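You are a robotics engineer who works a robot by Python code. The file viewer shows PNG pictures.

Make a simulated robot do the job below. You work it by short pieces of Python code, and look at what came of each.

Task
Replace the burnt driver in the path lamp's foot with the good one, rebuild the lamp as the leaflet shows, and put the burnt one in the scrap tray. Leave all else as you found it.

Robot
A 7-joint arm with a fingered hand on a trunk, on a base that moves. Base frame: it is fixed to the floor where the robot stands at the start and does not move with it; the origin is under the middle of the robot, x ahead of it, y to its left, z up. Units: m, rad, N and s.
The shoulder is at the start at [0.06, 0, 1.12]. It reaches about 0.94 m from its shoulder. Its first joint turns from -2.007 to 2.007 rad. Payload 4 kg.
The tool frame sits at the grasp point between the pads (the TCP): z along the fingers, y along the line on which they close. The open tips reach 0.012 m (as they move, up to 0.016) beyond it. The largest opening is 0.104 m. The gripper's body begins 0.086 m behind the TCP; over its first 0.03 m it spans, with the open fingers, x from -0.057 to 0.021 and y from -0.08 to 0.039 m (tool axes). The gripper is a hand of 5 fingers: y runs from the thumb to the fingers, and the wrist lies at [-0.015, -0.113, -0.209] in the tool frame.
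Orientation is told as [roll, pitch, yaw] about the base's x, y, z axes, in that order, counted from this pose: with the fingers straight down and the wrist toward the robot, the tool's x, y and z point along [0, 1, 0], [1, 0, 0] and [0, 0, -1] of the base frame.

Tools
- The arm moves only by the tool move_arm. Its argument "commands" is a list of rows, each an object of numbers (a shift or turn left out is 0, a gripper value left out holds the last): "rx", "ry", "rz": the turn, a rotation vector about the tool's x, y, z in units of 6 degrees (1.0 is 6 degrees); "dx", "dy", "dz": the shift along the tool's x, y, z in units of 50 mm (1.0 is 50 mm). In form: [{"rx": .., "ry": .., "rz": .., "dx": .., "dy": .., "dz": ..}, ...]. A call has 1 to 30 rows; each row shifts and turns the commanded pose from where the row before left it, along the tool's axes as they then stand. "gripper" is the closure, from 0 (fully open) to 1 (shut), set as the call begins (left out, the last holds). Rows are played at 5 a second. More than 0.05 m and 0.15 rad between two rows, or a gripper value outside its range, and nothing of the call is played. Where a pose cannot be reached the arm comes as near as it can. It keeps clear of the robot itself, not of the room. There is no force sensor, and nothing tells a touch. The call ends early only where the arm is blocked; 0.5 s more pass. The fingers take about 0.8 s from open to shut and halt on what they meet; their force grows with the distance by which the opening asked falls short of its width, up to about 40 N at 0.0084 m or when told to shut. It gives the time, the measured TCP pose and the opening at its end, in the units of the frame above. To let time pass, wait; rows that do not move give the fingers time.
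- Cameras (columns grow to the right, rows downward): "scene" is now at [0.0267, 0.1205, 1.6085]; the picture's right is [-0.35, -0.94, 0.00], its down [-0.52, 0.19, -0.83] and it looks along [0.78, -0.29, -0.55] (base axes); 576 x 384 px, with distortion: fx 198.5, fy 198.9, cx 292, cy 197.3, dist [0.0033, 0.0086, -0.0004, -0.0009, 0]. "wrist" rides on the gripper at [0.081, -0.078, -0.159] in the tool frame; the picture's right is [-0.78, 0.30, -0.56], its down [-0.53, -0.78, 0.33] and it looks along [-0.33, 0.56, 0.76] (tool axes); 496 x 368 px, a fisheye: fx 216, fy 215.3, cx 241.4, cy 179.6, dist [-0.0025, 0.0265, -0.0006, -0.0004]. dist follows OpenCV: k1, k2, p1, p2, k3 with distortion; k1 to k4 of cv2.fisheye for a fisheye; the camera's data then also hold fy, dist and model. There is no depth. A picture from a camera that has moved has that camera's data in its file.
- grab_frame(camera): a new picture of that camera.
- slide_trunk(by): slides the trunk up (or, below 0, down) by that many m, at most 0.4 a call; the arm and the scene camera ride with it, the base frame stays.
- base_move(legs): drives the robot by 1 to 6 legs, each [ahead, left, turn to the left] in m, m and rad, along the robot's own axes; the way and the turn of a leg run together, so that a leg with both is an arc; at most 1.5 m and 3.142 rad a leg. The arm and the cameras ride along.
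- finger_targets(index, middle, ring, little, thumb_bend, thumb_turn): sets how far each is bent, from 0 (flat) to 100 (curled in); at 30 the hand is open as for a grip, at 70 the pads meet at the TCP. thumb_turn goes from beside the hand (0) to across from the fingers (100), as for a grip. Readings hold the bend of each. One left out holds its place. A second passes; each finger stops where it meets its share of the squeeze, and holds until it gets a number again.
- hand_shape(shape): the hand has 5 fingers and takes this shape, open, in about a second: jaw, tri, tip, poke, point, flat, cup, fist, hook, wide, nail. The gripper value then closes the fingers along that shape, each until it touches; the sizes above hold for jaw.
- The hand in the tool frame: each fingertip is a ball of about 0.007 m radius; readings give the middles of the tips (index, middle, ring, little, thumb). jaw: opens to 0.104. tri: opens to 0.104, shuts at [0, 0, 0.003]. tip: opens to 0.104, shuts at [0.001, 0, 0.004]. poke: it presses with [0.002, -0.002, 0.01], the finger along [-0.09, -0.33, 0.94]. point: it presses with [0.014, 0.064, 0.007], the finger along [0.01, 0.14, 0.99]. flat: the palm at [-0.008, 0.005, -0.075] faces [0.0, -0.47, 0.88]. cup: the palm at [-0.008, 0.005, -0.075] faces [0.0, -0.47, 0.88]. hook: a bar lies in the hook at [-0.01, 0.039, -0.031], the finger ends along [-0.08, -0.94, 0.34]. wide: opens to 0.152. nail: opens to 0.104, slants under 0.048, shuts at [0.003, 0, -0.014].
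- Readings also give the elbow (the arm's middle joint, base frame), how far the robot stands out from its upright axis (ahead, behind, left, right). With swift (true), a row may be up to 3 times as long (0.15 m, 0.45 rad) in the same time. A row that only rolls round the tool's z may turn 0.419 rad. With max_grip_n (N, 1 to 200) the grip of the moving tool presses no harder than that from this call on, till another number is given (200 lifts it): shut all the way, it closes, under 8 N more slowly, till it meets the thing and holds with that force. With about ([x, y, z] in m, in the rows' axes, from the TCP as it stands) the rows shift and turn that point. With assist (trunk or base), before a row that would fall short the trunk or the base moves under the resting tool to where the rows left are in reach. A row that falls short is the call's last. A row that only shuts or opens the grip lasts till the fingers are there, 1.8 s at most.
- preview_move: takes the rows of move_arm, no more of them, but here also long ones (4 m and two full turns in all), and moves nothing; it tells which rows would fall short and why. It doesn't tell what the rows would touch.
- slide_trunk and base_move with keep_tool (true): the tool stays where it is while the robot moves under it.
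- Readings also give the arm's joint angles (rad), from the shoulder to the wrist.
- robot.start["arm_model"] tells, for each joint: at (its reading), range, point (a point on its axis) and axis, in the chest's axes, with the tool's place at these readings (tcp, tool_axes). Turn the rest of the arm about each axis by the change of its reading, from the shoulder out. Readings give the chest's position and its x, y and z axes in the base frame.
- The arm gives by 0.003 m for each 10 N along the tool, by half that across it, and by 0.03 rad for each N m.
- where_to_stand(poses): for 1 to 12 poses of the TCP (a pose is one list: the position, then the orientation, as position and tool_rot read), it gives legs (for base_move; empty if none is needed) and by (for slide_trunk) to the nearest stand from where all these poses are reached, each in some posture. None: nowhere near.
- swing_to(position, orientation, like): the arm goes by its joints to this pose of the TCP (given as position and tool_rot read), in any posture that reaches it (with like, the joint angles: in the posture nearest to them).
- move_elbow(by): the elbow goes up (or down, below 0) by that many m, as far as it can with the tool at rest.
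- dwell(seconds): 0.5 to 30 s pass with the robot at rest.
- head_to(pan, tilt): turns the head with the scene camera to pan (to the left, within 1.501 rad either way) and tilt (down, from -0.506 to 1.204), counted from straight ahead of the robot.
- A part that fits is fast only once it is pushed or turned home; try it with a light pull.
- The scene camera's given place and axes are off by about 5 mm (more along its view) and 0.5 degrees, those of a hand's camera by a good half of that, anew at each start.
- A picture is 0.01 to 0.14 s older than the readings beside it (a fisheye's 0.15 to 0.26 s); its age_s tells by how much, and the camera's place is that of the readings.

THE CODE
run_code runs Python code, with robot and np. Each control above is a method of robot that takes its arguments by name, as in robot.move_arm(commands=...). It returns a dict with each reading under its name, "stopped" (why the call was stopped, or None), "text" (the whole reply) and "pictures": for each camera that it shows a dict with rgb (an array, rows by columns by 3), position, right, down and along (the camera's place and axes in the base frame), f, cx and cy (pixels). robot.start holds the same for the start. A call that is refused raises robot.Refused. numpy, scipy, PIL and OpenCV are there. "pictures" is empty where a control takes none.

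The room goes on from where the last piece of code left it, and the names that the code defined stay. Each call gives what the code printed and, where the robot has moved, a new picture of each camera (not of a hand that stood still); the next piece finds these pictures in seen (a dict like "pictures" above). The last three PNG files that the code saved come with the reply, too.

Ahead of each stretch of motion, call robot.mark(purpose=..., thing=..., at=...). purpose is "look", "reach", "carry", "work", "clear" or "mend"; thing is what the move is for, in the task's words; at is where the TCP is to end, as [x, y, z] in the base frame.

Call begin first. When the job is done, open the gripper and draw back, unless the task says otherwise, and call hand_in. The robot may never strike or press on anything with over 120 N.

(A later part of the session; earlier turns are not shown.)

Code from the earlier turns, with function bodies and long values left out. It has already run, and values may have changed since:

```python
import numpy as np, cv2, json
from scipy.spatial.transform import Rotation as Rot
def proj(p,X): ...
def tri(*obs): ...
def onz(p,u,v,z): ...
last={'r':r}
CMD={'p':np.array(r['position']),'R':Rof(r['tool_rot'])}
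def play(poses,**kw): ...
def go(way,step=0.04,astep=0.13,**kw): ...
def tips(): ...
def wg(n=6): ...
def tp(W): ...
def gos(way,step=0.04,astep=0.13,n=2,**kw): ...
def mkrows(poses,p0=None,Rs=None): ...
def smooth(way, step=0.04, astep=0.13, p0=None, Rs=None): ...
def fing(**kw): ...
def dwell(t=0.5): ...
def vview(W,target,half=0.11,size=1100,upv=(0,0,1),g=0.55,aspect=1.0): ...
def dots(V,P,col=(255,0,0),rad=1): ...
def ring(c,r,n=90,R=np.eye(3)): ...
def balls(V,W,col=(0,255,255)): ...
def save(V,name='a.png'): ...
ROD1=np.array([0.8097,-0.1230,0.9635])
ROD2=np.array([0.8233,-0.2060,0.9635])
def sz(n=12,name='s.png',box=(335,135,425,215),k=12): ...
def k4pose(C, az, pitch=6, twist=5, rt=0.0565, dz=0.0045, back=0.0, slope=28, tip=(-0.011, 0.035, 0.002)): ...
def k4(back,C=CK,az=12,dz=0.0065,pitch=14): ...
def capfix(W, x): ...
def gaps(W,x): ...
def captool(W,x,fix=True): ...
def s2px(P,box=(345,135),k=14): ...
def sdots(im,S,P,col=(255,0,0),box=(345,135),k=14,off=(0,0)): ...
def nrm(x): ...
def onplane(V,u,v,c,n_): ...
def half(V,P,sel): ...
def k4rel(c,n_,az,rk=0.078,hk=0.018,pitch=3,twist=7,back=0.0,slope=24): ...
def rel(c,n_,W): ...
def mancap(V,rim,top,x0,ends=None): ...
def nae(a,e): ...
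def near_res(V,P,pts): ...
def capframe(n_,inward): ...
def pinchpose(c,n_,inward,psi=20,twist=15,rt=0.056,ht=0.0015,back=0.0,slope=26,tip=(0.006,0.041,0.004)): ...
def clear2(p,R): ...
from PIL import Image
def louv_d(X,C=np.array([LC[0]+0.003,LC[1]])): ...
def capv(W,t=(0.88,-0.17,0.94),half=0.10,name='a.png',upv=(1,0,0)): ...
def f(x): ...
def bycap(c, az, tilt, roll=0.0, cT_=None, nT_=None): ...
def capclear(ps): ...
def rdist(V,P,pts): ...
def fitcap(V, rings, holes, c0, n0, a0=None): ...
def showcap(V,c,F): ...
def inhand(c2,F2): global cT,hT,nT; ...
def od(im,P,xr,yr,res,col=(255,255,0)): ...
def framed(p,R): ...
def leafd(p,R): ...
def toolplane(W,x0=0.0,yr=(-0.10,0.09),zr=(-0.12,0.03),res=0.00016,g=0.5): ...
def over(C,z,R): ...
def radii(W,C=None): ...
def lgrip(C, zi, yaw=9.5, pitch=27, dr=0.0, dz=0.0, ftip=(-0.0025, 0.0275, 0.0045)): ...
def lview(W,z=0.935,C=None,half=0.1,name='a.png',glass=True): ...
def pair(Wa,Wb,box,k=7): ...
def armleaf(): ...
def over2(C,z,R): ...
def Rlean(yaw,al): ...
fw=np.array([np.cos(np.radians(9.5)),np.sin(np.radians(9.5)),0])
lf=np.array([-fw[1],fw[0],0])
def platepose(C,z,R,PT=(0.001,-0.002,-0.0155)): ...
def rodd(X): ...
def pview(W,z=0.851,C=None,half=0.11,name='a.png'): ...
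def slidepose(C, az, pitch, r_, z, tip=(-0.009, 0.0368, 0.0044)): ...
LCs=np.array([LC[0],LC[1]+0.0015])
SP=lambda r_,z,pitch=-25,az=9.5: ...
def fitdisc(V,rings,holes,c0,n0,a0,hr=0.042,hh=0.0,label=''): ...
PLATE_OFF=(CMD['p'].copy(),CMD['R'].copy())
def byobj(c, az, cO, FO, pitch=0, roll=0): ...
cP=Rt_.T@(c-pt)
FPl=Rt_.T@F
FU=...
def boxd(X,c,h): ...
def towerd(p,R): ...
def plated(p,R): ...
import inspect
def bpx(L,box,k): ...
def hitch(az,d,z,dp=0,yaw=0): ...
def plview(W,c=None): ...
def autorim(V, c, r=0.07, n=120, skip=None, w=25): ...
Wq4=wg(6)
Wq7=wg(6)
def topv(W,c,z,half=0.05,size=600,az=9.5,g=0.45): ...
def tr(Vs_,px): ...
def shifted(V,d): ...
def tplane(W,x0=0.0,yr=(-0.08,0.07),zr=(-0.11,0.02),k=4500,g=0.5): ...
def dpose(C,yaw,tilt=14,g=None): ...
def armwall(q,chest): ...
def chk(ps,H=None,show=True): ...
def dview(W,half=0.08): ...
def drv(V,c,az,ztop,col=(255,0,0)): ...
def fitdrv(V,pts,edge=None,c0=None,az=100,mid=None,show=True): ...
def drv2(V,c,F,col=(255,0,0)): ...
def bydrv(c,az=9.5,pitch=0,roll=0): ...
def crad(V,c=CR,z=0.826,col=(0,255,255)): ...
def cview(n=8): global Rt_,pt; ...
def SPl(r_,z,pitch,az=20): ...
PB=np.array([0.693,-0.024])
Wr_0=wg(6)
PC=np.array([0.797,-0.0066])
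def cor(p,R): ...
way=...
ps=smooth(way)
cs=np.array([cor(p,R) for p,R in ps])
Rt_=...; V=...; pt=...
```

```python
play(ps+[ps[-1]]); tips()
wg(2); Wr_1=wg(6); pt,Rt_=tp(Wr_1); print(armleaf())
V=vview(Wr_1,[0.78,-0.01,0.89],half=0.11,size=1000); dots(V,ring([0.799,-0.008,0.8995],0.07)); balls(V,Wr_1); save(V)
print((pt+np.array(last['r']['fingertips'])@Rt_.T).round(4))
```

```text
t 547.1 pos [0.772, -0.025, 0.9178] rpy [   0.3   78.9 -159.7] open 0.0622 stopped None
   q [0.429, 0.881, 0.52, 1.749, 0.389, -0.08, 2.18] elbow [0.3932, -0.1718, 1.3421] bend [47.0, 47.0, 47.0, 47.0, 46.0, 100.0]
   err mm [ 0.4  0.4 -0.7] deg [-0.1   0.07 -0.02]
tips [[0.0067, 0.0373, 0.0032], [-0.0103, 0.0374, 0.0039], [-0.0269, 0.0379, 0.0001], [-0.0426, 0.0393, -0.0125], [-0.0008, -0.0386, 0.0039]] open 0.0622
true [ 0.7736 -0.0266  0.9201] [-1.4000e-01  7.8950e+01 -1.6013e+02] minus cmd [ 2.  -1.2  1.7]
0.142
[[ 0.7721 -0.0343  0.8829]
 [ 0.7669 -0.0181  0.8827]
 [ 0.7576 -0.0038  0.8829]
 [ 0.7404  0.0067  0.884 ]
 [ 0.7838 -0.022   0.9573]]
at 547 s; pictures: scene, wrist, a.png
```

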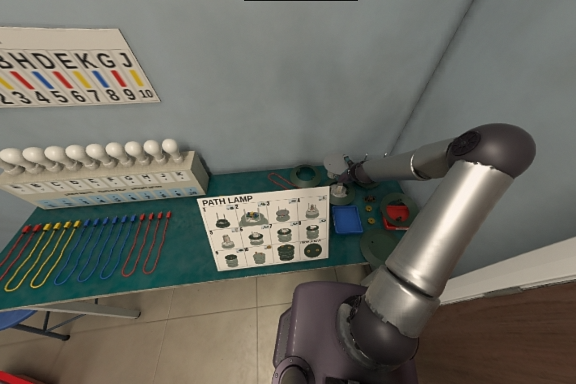

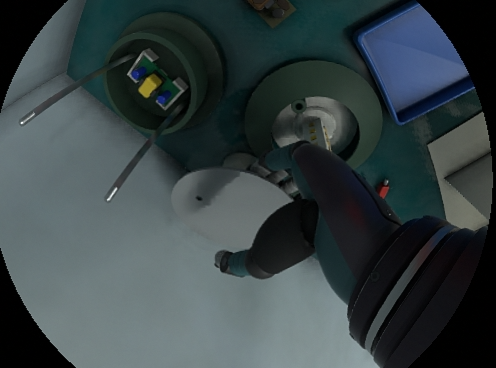

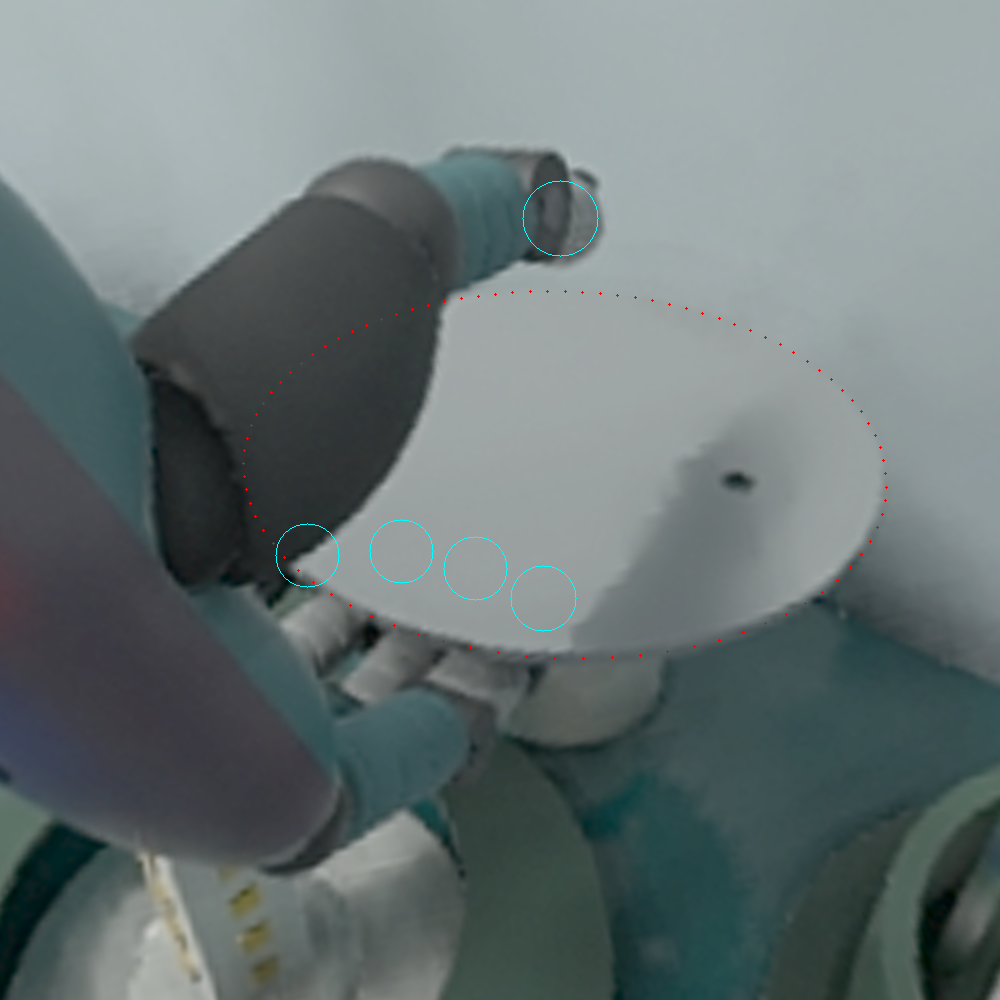

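```python
p_,R_=SPl(0.031,0.8865,-11)
robot.mark(purpose='reach',thing='cover plate',at=list(p_))
go([(p_,R_,0.004)])
fing(thumb_bend=85,thumb_turn=100)
if last['r']['bend'][4]<84: dwell(0.5)
wg(2); Wr_2=wg(4)
fing(index=52,middle=51,ring=51)
wg(2); Wr_3=wg(6); pt,Rt_=tp(Wr_3)
Vs_=[vview(w,[0.785,-0.01,0.897],half=0.09,size=900) for w in (Wr_2,Wr_3)]
for V in Vs_: dots(V,ring([0.799,-0.008,0.8995],0.07))
balls(V,Wr_3); save(Vs_); S=sz(12,'s.png',(310,140,380,205),12)
```

```text
t 548.0 pos [0.773, -0.0263, 0.9237] rpy [   0.6   79.  -159.4] open 0.0622 stopped None
   q [0.424, 0.869, 0.517, 1.747, 0.396, -0.07, 2.182] elbow [0.391, -0.1702, 1.3456] bend [47.0, 47.0, 47.0, 47.0, 46.0, 100.0]
   err mm [-0.5 -1.6  0.2] deg [-0.1  -0.05  0.04]
bend [47.0, 47.0, 47.0, 47.0, 82.0, 100.0] open 0.0113 
  tips [[0.0067, 0.0373, 0.0032], [-0.0103, 0.0374, 0.0039], [-0.0269, 0.0379, 0.0001], [-0.0433, 0.0405, -0.0118], [0.0048, 0.0136, -0.0076]] 
  span [0.0261 0.0304 0.0407 0.0553]
bend [47.0, 47.0, 47.0, 47.0, 86.0, 100.0] open 0.0091 
  tips [[0.0067, 0.0373, 0.0032], [-0.0103, 0.0374, 0.0039], [-0.0269, 0.0379, 0.0001], [-0.0433, 0.0405, -0.0118], [0.0055, 0.0191, -0.0108]] 
  span [0.023  0.0283 0.039  0.0533]
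bend [52.0, 51.0, 51.0, 47.0, 85.0, 100.0] open 0.0043 
  tips [[0.0071, 0.0293, 0.0039], [-0.0103, 0.0327, 0.0038], [-0.0265, 0.0327, -0.0002], [-0.0433, 0.0405, -0.0118], [0.0063, 0.0183, -0.0122]] 
  span [0.0195 0.0272 0.0378 0.0543]
true [ 0.7744 -0.0272  0.925 ] [   0.31   78.97 -159.69] minus cmd [ 0.9 -2.4  1.6]
at 551 s; pictures: scene, wrist, a.png, s.png
```

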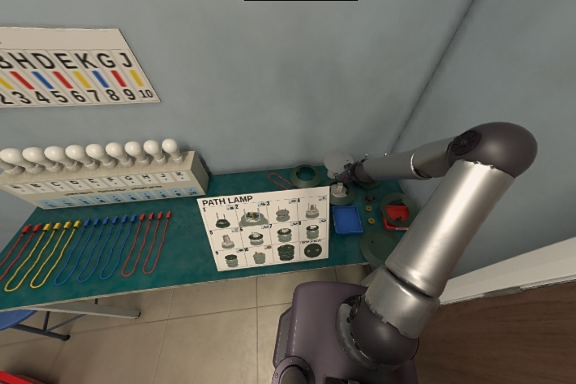

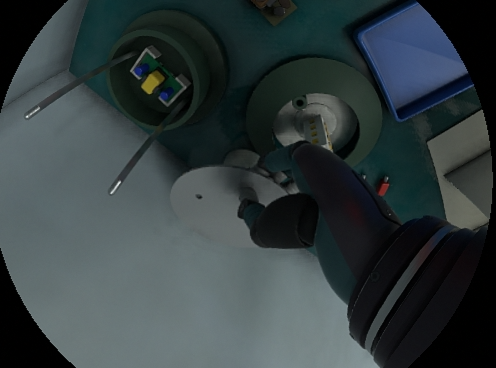

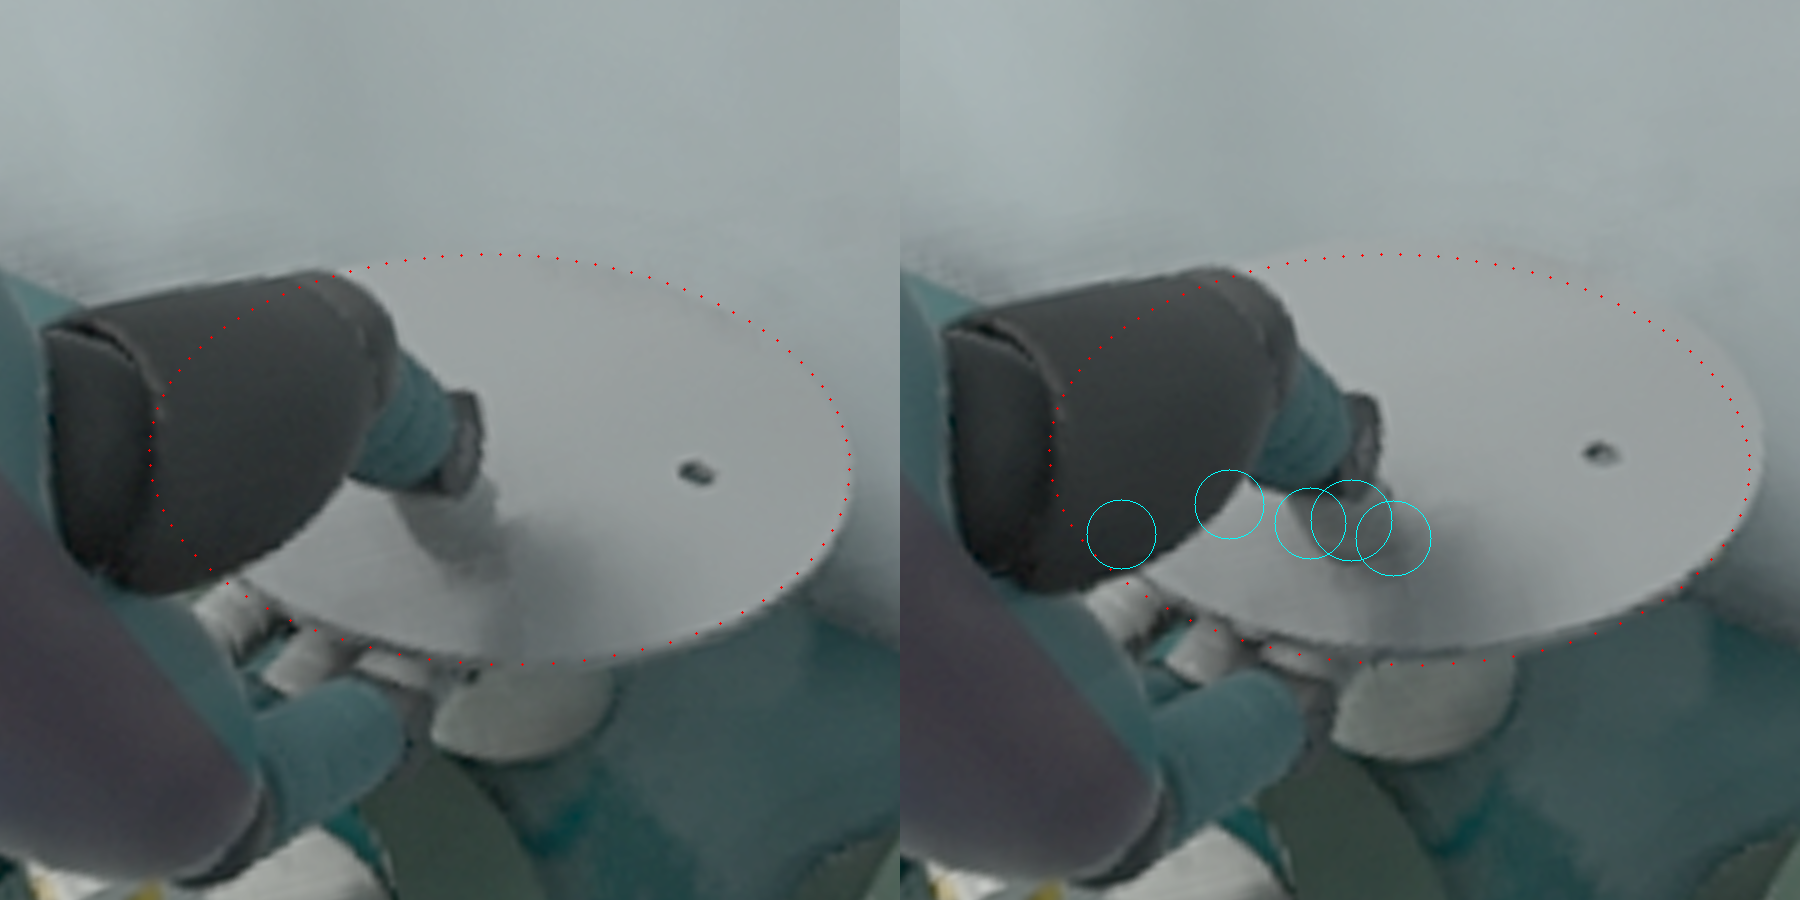

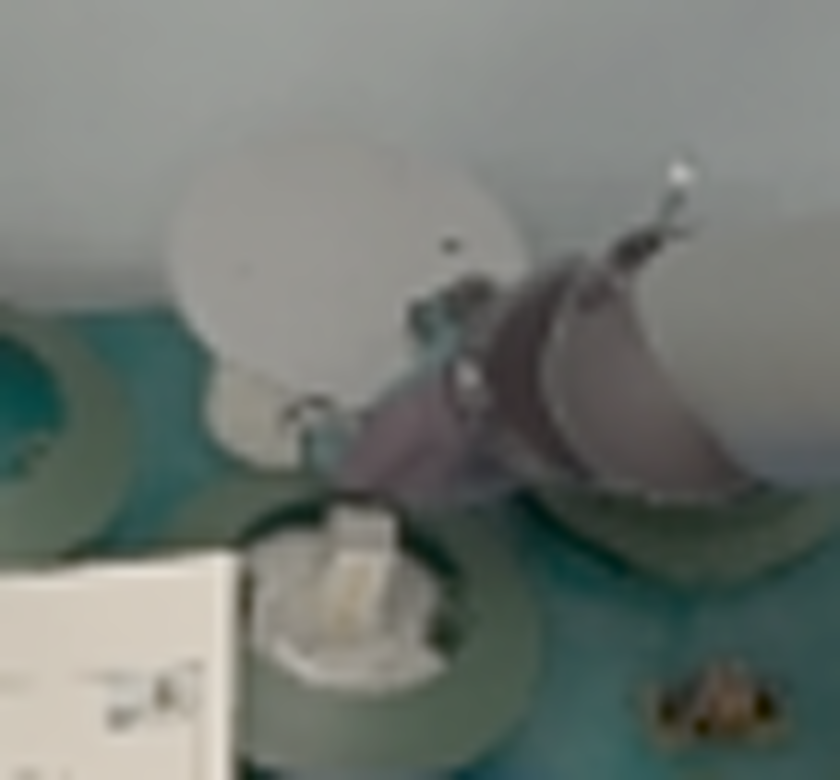

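```python
robot.mark(purpose='carry',thing='cover plate',at=[0.79,-0.17,1.0])
go([(CMD['p']+[0,0,0.006],None,0.003),(CMD['p']+[0,0,0.03],None,0.012)]); tips()
wg(2); Wr_4=wg(10); pt,Rt_=tp(Wr_4)
V=vview(Wr_4,[0.79,-0.01,0.93],half=0.09,size=1100,g=0.8); dots(V,ring([0.799,-0.008,0.9325],0.07)); 
g=V['rgb'].astype(float); V['rgb']=np.clip((g-60)*2.2,0,255).astype(np.uint8); save(V); Sr_4=sz(16,'s.png',(310,135,380,200),13)
```

```text
t 552.2 pos [0.7736, -0.0253, 0.9533] rpy [   0.2   78.8 -159.6] open 0.0043 stopped None
   q [0.398, 0.784, 0.48, 1.754, 0.435, -0.002, 2.197] elbow [0.3746, -0.1549, 1.3666] bend [52.0, 51.0, 51.0, 47.0, 85.0, 100.0]
   err mm [ 0.1 -0.6 -0.2] deg [-0.1   0.14  0.21]
tips [[0.0071, 0.0293, 0.0039], [-0.0103, 0.0327, 0.0038], [-0.0265, 0.0327, -0.0002], [-0.0433, 0.0405, -0.0118], [0.0063, 0.0183, -0.0122]] open 0.0043
true [ 0.7741 -0.0268  0.9543] [-7.0000e-02  7.8860e+01 -1.6007e+02] minus cmd [ 0.7 -2.1  0.8]
at 552 s; pictures: scene, wrist, a.png, s.png
```

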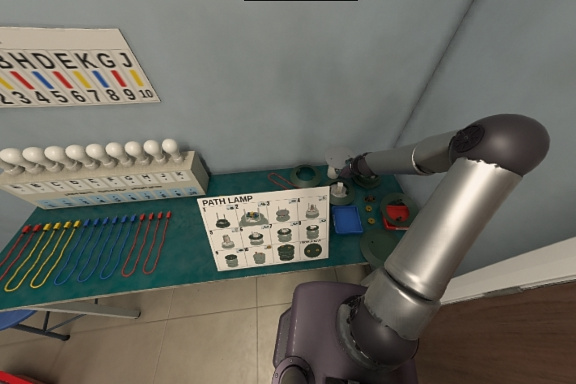

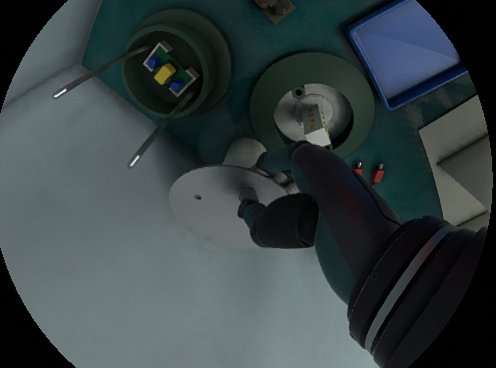

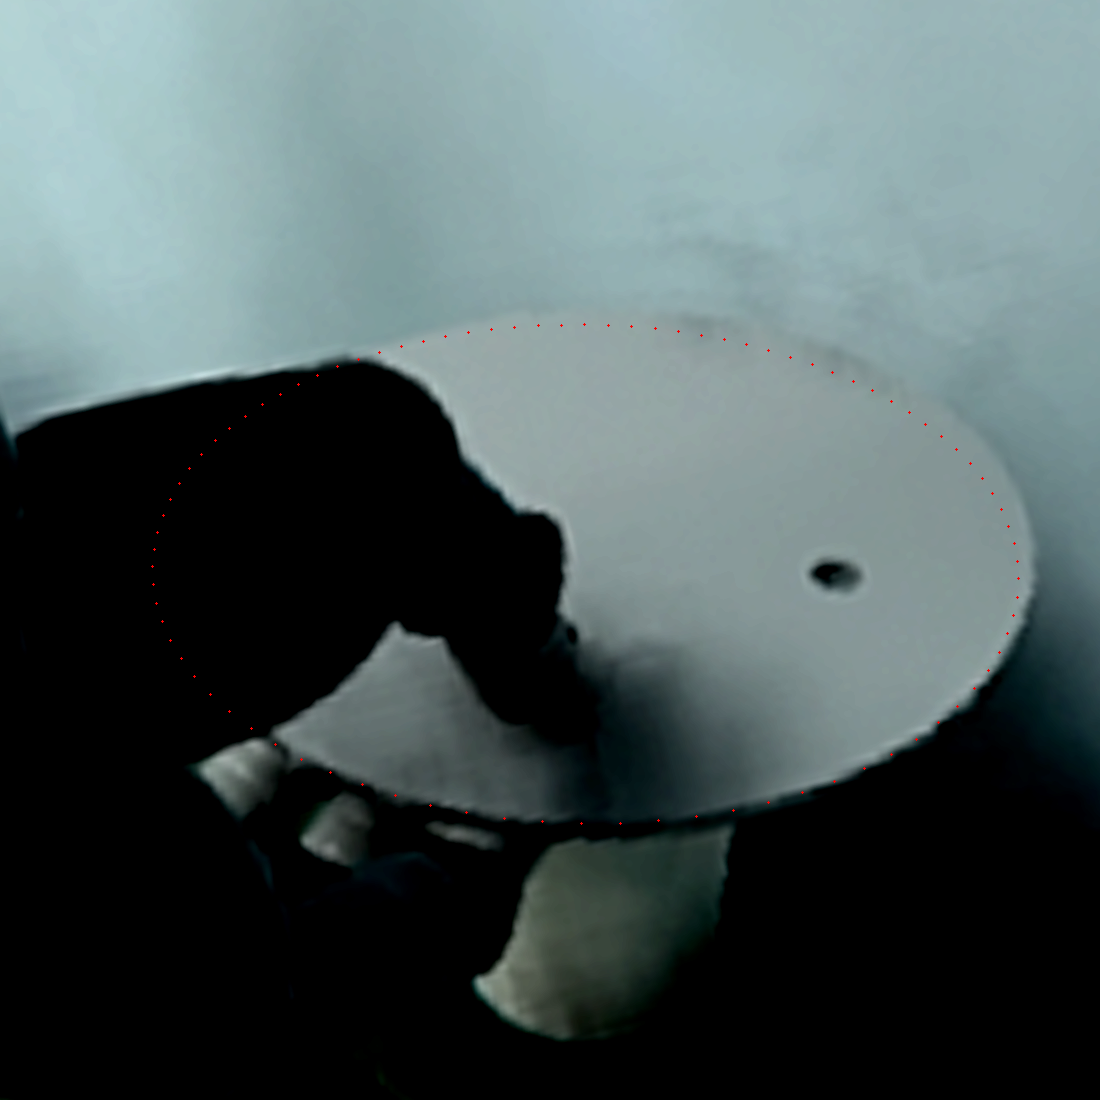

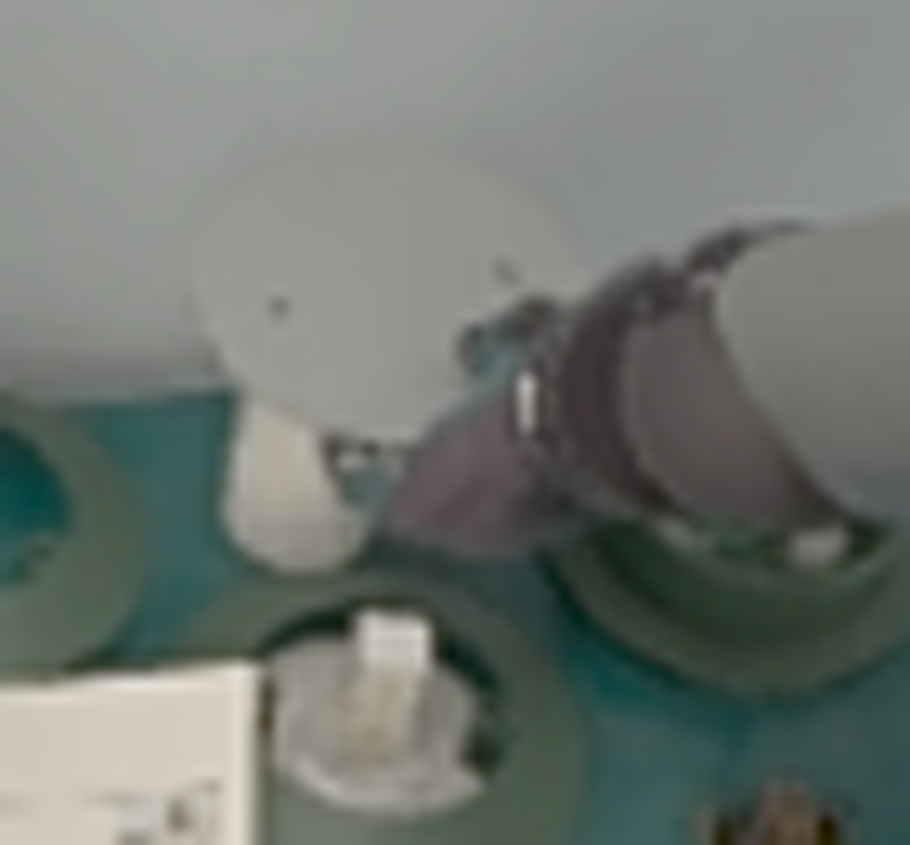

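```python
rimv=np.array([(380,348),(470,320),(580,309),(700,316),(810,343),(910,385),(985,445),(1025,510),(1035,565),(1020,632),(980,685),(920,737),(830,781),(730,809),(620,822),(520,819),(420,799),(330,770),(280,740)],float)
c,F=fitdisc(V,[(0.07,0,rimv)],[(-1,836,575)],[0.8,-0.01,0.93],[0,0,1],[-0.4,0.9,0])
X=pt+np.array(last['r']['fingertips'])@Rt_.T
for x in X: v=F.T@(x-c); print('r %.4f h %.4f'%(np.hypot(*v[:2]),v[2]))
print('old',cP,FPl.round(3)); cP2,FP2=Rt_.T@(c-pt),Rt_.T@F; print('new',cP2.round(4),FP2.round(3))
hs_=bpx([(280,306),(505,269)],(310,135),13); print(hs_, proj(Sr_4,[c+0.042*F[:,0],c-0.042*F[:,0]]))
hl=onz(Sr_4,*hs_[0],c[2]); hr=onz(Sr_4,*hs_[1],c[2]); print(hl,hr,np.degrees(np.arctan2(*(hl-hr)[1::-1])),np.linalg.norm(hl-hr))
print(PLATE_OFF, PLATE_OFF[0]+PLATE_OFF[1]@cP)
```

```text
centre [ 0.8004 -0.0093  0.9343] pitch(far down) -1.9 roll(right down) -0.4 holes az 109.8 rms 1.1
r 0.0358 h -0.0087
r 0.0337 h -0.0117
r 0.0421 h -0.0106
r 0.0621 h -0.0154
r 0.0480 h 0.0057
old [-0.00993413  0.0198282   0.03742942] [[-0.987  0.066  0.144]
 [-0.129  0.194 -0.973]
 [-0.092 -0.979 -0.183]]
new [-0.0075  0.0137  0.0339] [[-1.    -0.003 -0.013]
 [ 0.012  0.225 -0.974]
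 [ 0.006 -0.974 -0.225]]
[[331.03846154 158.03846154]
 [348.34615385 155.19230769]] [[330.63067613 160.39241632]
 [348.11080537 157.73339983]]
[0.8013 0.029  0.9343] [ 0.8325 -0.0503  0.9343] 111.4767909795404 0.08521695840617641
(array([ 0.79116118, -0.17264993,  1.00279681]), array([[ 0.16652412, -0.17729121,  0.96996781],
       [-0.97571458, -0.17159615,  0.1361463 ],
       [ 0.14230519, -0.96908338, -0.20156052]])) [ 0.82229687 -0.16126362  0.97462366]
at 552 s; pictures: none, as the robot has not moved
```

```python
cP=cP2; FPl=Rt_.T@(Rot.from_euler('z',0.6,degrees=True).as_matrix()@F)
def BP(d=0,z=0.975,l=0,az=9.5,pitch=0,roll=0,C=None):
    C=LCt if C is None else C
    return byobj(np.array([C[0],C[1],z])+d*fw+l*lf,az,cP,FPl,pitch,roll)
LCt=np.array([0.819,-0.162])
way=[byobj([0.775,-0.04,0.972],17,cP,FPl),byobj([0.738,-0.115,0.984],11,cP,FPl),BP(-0.088,0.980)]
ps=smooth(way,step=0.03); chk(ps); print(min(framed(p,R) for p,R in ps)); print(robot.preview_move(commands=mkrows(ps+[BP(0,0.975)]+[BP(0,0.85)]))['text'])
robot.mark(purpose='carry',thing='cover plate',at=list(BP(0,0.85)[0]))
play(ps+[ps[-1]]); tips()
wg(2); Wr_5=wg(10); pt,Rt_=tp(Wr_5)
def tipv(W,half=0.015,size=300,z=0.966):
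    Vs_=[vview(W,[Rr[0]+0.003,Rr[1]+0.001,z],half=half,size=size,g=0.7) for Rr in (ROD1,ROD2)]
    return Vs_
TV=[tipv(w) for w in (Wr_0,Wr_1,Wr_4,Wq7,Wq4,Wr_5)]
Image.fromarray(np.vstack([np.hstack([t[k]['rgb'] for t in TV]) for k in (0,1)])).save('a.png')
```

```text
7 {'plate': (0.033, 0), 'tower': (0.062, 0), 'rods': (0.078, 1), 'foot': (0.116, 0), 'back': (0.128, 0), 'right': (0.066, 6), 'leaf': (0.107, 0)}
0.197
every row is in reach
fingertips at the last pose, as now bent (base frame): [[0.789, -0.182, 0.842], [0.786, -0.164, 0.84], [0.779, -0.149, 0.84], [0.763, -0.136, 0.836], [0.776, -0.183, 0.856]]
t 554.3 pos [0.7042, -0.1908, 1.0029] rpy [  -3.3   76.8 -173.9] open 0.0043 stopped None
   q [0.817, 0.585, 0.56, 1.899, 0.513, 0.155, 2.073] elbow [0.2777, -0.2022, 1.4109] bend [52.0, 51.0, 51.0, 47.0, 85.0, 100.0]
   err mm [ 0.4 -1.9  2.1] deg [-0.02  0.22  0.29]
tips [[0.0071, 0.0293, 0.0039], [-0.0103, 0.0327, 0.0038], [-0.0265, 0.0327, -0.0002], [-0.0433, 0.0405, -0.0118], [0.0063, 0.0183, -0.0122]] open 0.0043
true [ 0.7051 -0.1905  1.0035] [  -3.22   76.86 -173.94] minus cmd [ 1.3 -1.6  2.7]
at 554 s; pictures: scene, wrist, a.png
```

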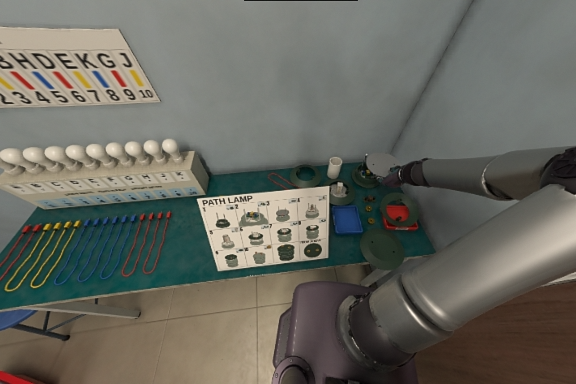

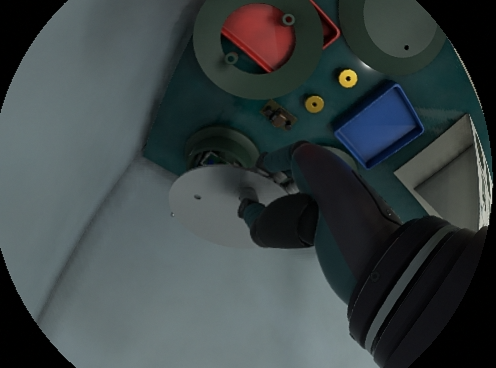

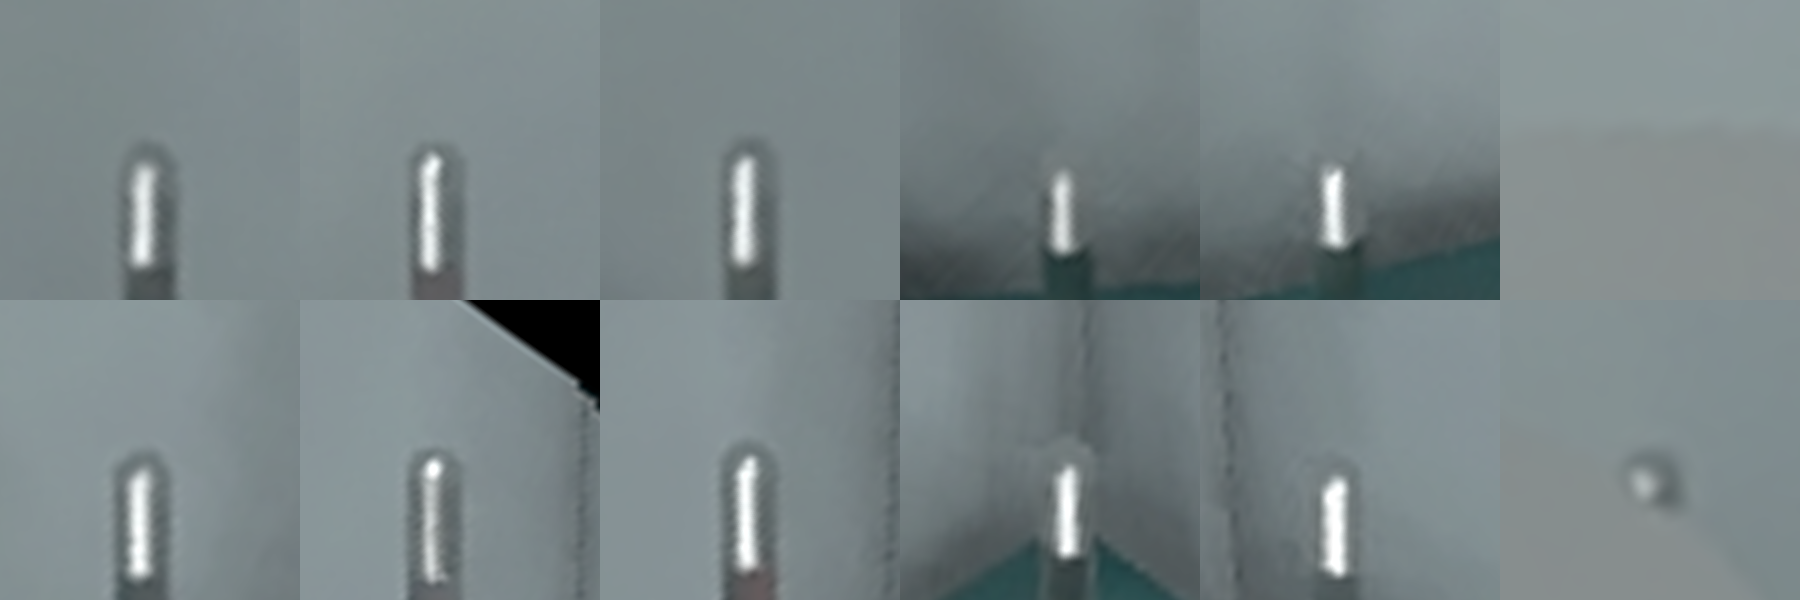

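```python
p1=[(148,168),(138,168),(150,163),(167,172),(139,178)]; p2=[(141,178),(136,174),(149,166),(168,165),(136,178),(155,180)]
T1_=tri(*[(TV[i][0],u,v) for i,(u,v) in enumerate(p1)]); T2_=tri(*[(TV[i][1],u,v) for i,(u,v) in enumerate(p2)]); print(T1_,T2_)
for z in (0.963,0.965):
    print(z,[onz(TV[i][0],u,v,z)[:2] for i,(u,v) in enumerate(p1)]); print(z,[onz(TV[i][1],u,v,z)[:2] for i,(u,v) in enumerate(p2)])
d=T1_[0]-T2_[0]; print(np.linalg.norm(d),np.degrees(np.arctan2(d[1],d[0])),(T1_[0]+T2_[0])/2)
qn=np.array(last['r']['joint angles']); chest=np.array(last['r']['chest position'])
```

```text
(array([ 0.8108, -0.1221,  0.9649]), [0.0002, 0.001, 0.0006, 0.0019, 0.0014]) (array([ 0.8271, -0.205 ,  0.9627]), [0.0009, 0.0012, 0.0009, 0.0022, 0.0011, 0.0006])
0.963 [array([ 0.8137, -0.1216]), array([ 0.8148, -0.1203]), array([ 0.8148, -0.1216]), array([ 0.8127, -0.1238]), array([ 0.8116, -0.1209])]
0.963 [array([ 0.826, -0.204]), array([ 0.8278, -0.204 ]), array([ 0.8282, -0.2056]), array([ 0.8264, -0.2071]), array([ 0.8266, -0.2034]), array([ 0.8257, -0.2057])]
0.965 [array([ 0.811 , -0.1222]), array([ 0.8103, -0.1213]), array([ 0.8119, -0.1222]), array([ 0.811 , -0.1241]), array([ 0.8099, -0.1209])]
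0.965 [array([ 0.8231, -0.2033]), array([ 0.8229, -0.2023]), array([ 0.825 , -0.2044]), array([ 0.8245, -0.2061]), array([ 0.8246, -0.2019]), array([ 0.8225, -0.2069])]
0.08451591566089785 101.12373514593293 [ 0.81895 -0.16355  0.9638 ]
at 554 s; pictures: none, as the robot has not moved
```

```python
RT1=np.array([0.8125,-0.1218,0.9665]); RT2=np.array([0.8255,-0.2050,0.9665]); LCt=np.array([0.8177,-0.1618])
r=play(smooth([BP(-0.03,0.979)+(0.03,),BP(0,0.9725)+(0.012,)])+[BP(0,0.9725)])
def pv(n=8,half=0.075):
    global pt,Rt_
    wg(2); W=wg(n); pt,Rt_=tp(W); c=pt+Rt_@cP; F=Rt_@FPl
    print('plate',c.round(4),'holes - tips mm',((c+0.042*F[:,0]-RT1)*1000).round(1),((c-0.042*F[:,0]-RT2)*1000).round(1))
    V=vview(W,c-[0.01,0,0.01],half=half,size=1100,g=0.7); dots(V,ring(c,0.07,90,F))
    for s in (1,-1): dots(V,ring(c+s*0.042*F[:,0],0.0035,12,F))
    for Rr in (RT1,RT2): dots(V,[Rr-[0,0,z] for z in np.arange(0,0.13,0.01)],(255,255,0),2)
    save(V); return W,V
Wr_6,V=pv(); Sr_6=sz(12,'s.png',(340,135,410,195),13)
```

```text
t 555.7 pos [0.7892, -0.177, 0.9943] rpy [  -3.2   76.8 -173.9] open 0.0043 stopped None
   q [0.531, 0.717, 0.351, 1.618, 0.41, 0.232, 2.279] elbow [0.3449, -0.1759, 1.384] bend [52.0, 51.0, 51.0, 47.0, 85.0, 100.0]
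   err mm [-0.1 -2.8  1. ] deg [-0.04  0.22  0.18]
true [ 0.7904 -0.178   0.9955] [  -3.29   76.86 -173.99] minus cmd [ 1.1 -3.9  2.1]
plate [ 0.8187 -0.1656  0.9745] holes - tips mm [-0.8 -2.4  8.1] [ 0.3 -2.   8. ]
at 556 s; pictures: scene, wrist, a.png, s.png
```

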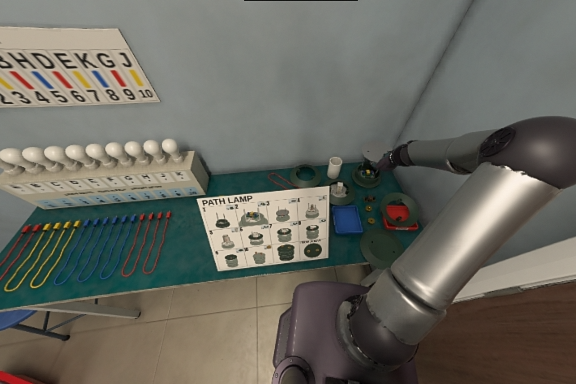

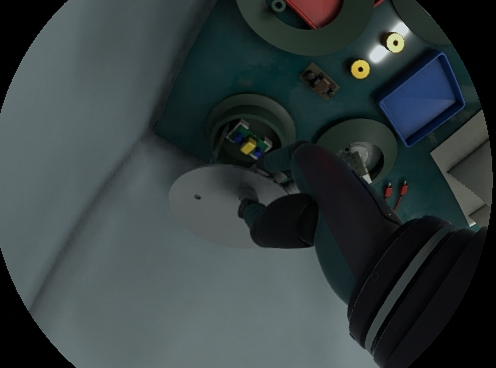

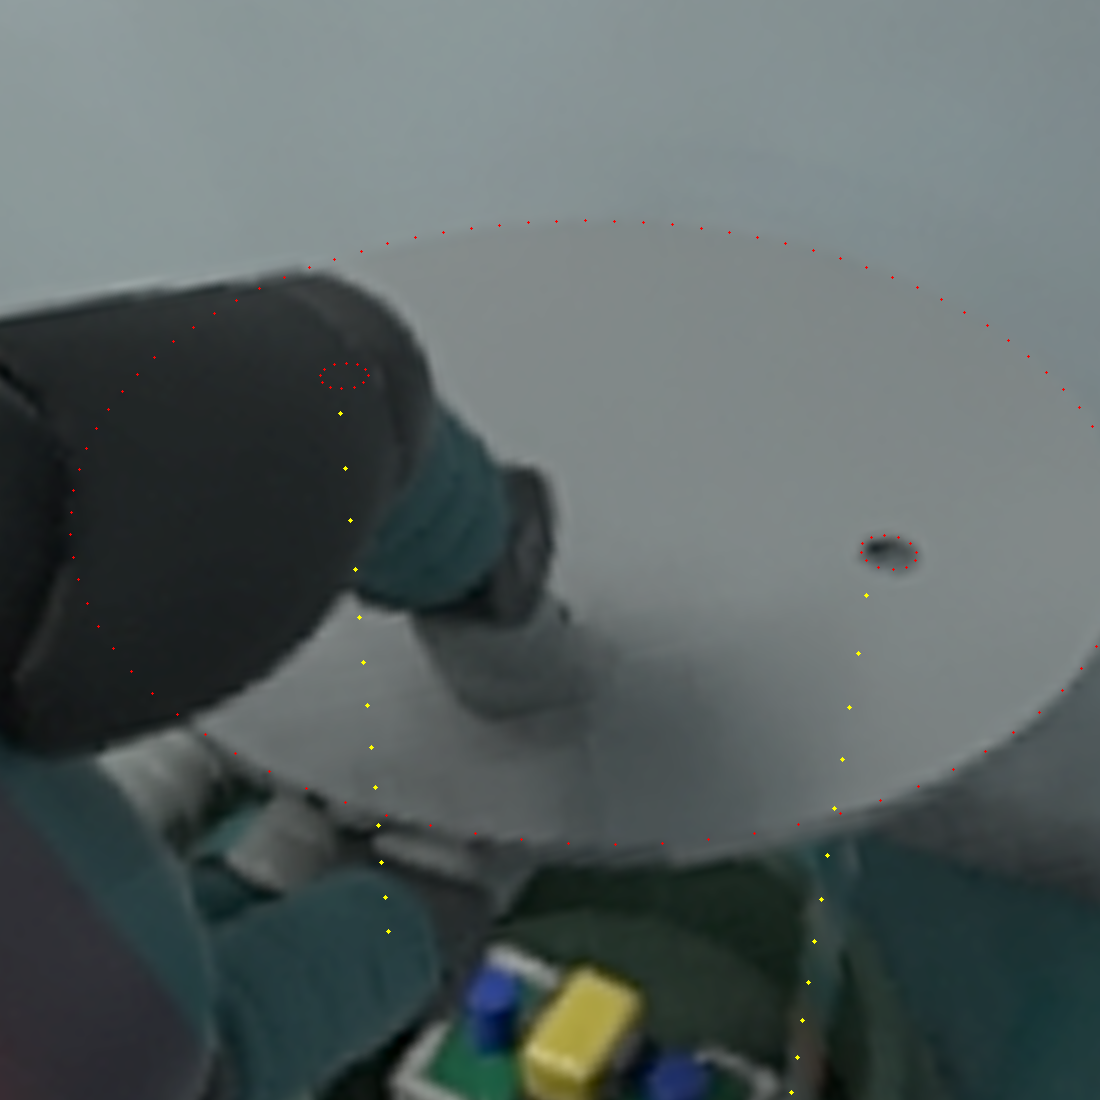

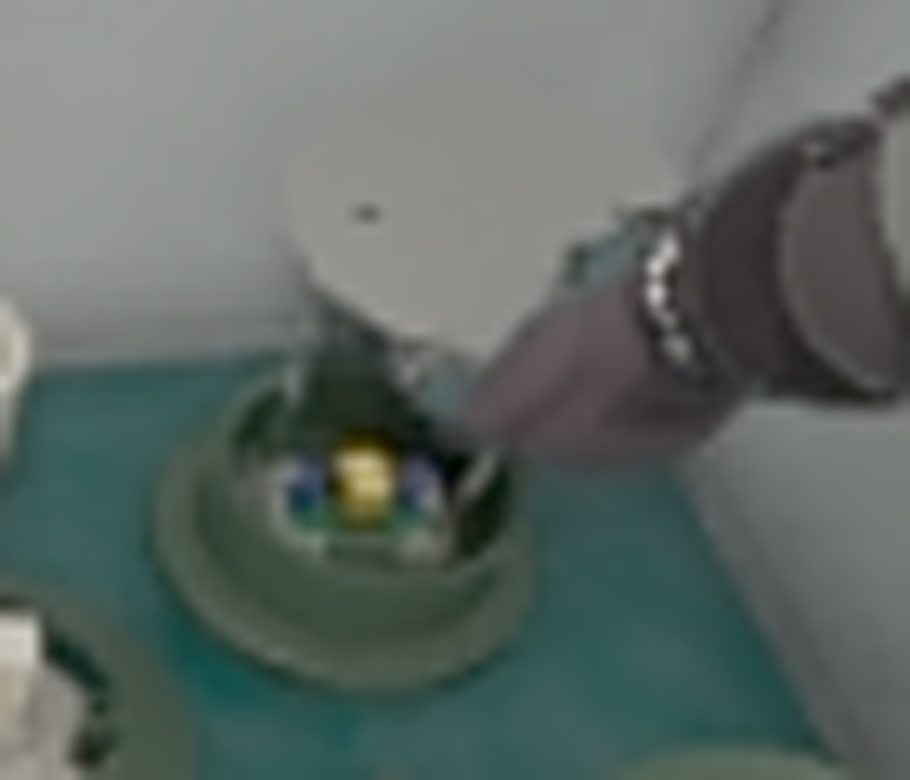

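```python
LCt=LCt+[0.0002,0.0012]
r=gos([BP(0,0.9685)+(0.003,),BP(0,0.9595)+(0.003,)],n=1); tips()
Wr_7,V=pv(); Sr_7=sz(12,'s.png',(340,135,410,195),13)
```

```text
t 557.1 pos [0.7891, -0.1749, 0.9811] rpy [  -3.3   76.8 -174. ] open 0.0043 stopped None
   q [0.538, 0.745, 0.363, 1.623, 0.414, 0.201, 2.262] elbow [0.3526, -0.1827, 1.3784] bend [52.0, 51.0, 51.0, 47.0, 85.0, 100.0]
   err mm [-0.4 -1.9  0.8] deg [-0.02  0.22  0.17]
tips [[0.0071, 0.0293, 0.0039], [-0.0103, 0.0327, 0.0038], [-0.0265, 0.0327, -0.0002], [-0.0433, 0.0405, -0.0118], [0.0063, 0.0183, -0.0122]] open 0.0043
true [ 0.7916 -0.1768  0.9829] [  -3.29   76.81 -174.08] minus cmd [ 2.  -3.9  2.6]
plate [ 0.8199 -0.1644  0.962 ] holes - tips mm [ 0.4 -1.2 -4.5] [ 1.3 -0.8 -4.5]
at 557 s; pictures: scene, wrist, a.png, s.png
```

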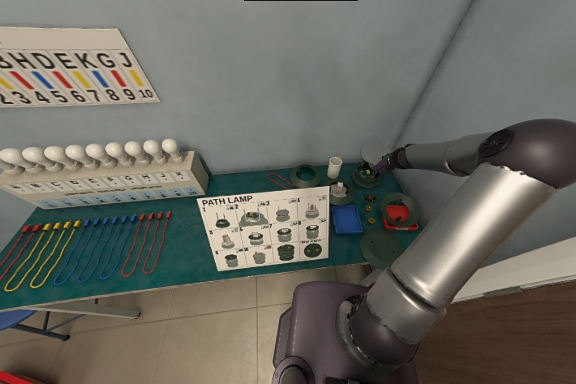

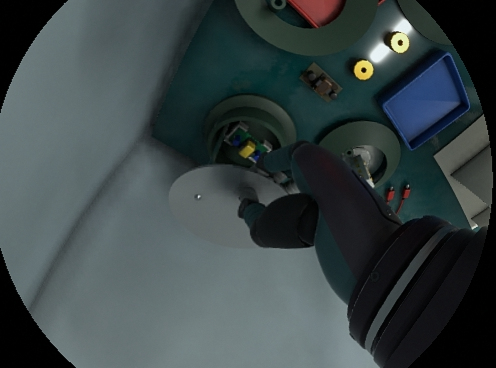

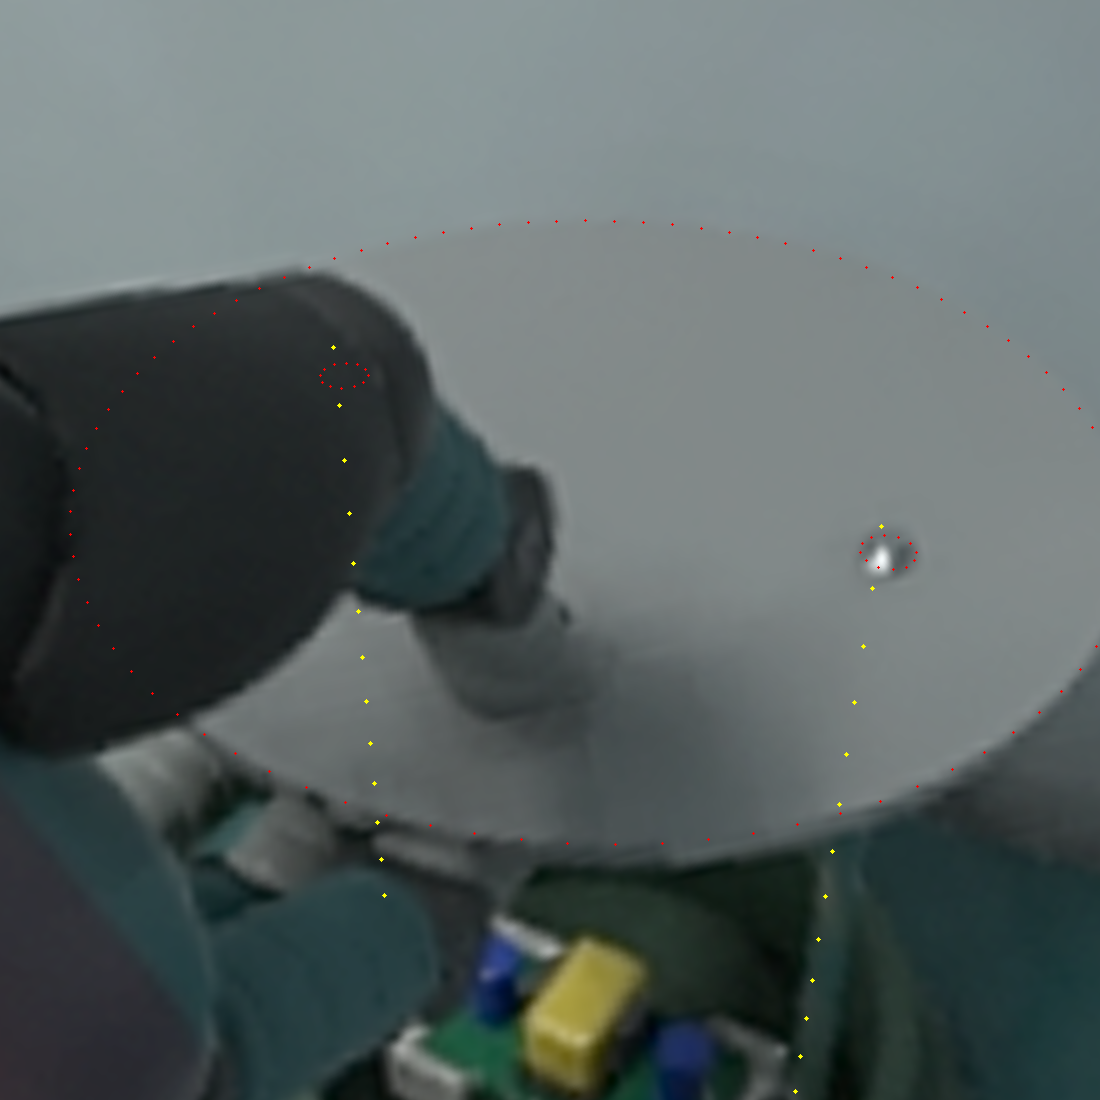

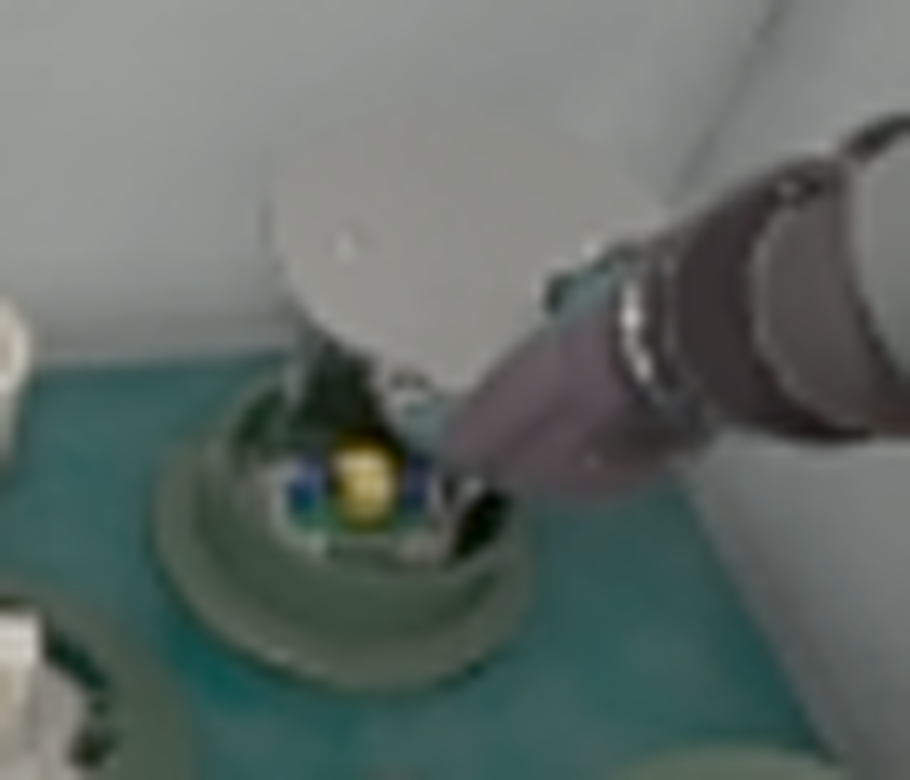

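```python
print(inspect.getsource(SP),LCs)
def footd(p,R,H=FU):
    X=p+H[:,:3]@R.T; r_=np.linalg.norm(X[:,:2]-LCt,axis=1); return (np.hypot(np.maximum(np.abs(r_-0.054)-0.002,0),np.maximum(X[:,2]-0.845,0))-H[:,3]).min().round(4)
for z,pi in ((0.89,0),(0.875,5),(0.866,11),(0.863,12)):
    p,R=BP(0,z,pitch=pi); m=p+R@np.array([-0.0103,0.0327,0.0038]); print(z,pi,'hand pitch',np.degrees(np.arcsin(R[2,2])).round(1),'mid tip r',np.linalg.norm(m[:2]-LCt).round(4),m[2].round(4),footd(p,R),clear2(p,R),framed(p,R))
way=[BP(0,0.945)+(0.008,),BP(0,0.892)+(0.012,),BP(0,0.875,pitch=5)+(0.008,),BP(0,0.8655,pitch=11)+(0.005,)]
r=play(smooth(way)); tips()
Wr_8,V=pv(); Sr_8=sz(12,'s.png',(340,135,410,195),13)
```

```text
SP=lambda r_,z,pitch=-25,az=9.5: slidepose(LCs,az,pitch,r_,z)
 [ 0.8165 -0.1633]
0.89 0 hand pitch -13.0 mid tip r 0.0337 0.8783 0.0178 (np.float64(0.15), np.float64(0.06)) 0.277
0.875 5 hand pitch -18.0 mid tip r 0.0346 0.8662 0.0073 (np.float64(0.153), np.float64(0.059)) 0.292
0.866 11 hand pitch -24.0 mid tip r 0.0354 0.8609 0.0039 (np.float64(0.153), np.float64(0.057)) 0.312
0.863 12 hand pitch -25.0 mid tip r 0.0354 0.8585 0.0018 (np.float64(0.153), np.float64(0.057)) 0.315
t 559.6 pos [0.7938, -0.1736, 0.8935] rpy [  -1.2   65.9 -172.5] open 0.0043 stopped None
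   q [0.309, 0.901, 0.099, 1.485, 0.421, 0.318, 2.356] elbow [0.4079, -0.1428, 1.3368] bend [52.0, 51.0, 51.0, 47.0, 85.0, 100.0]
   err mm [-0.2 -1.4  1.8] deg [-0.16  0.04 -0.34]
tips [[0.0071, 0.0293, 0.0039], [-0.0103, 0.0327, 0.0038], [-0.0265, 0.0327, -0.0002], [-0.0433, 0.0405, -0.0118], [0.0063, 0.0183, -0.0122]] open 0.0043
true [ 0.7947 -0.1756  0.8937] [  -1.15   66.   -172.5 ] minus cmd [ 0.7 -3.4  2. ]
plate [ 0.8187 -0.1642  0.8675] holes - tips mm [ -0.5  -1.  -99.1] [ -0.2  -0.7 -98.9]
at 560 s; pictures: scene, wrist, a.png, s.png
```

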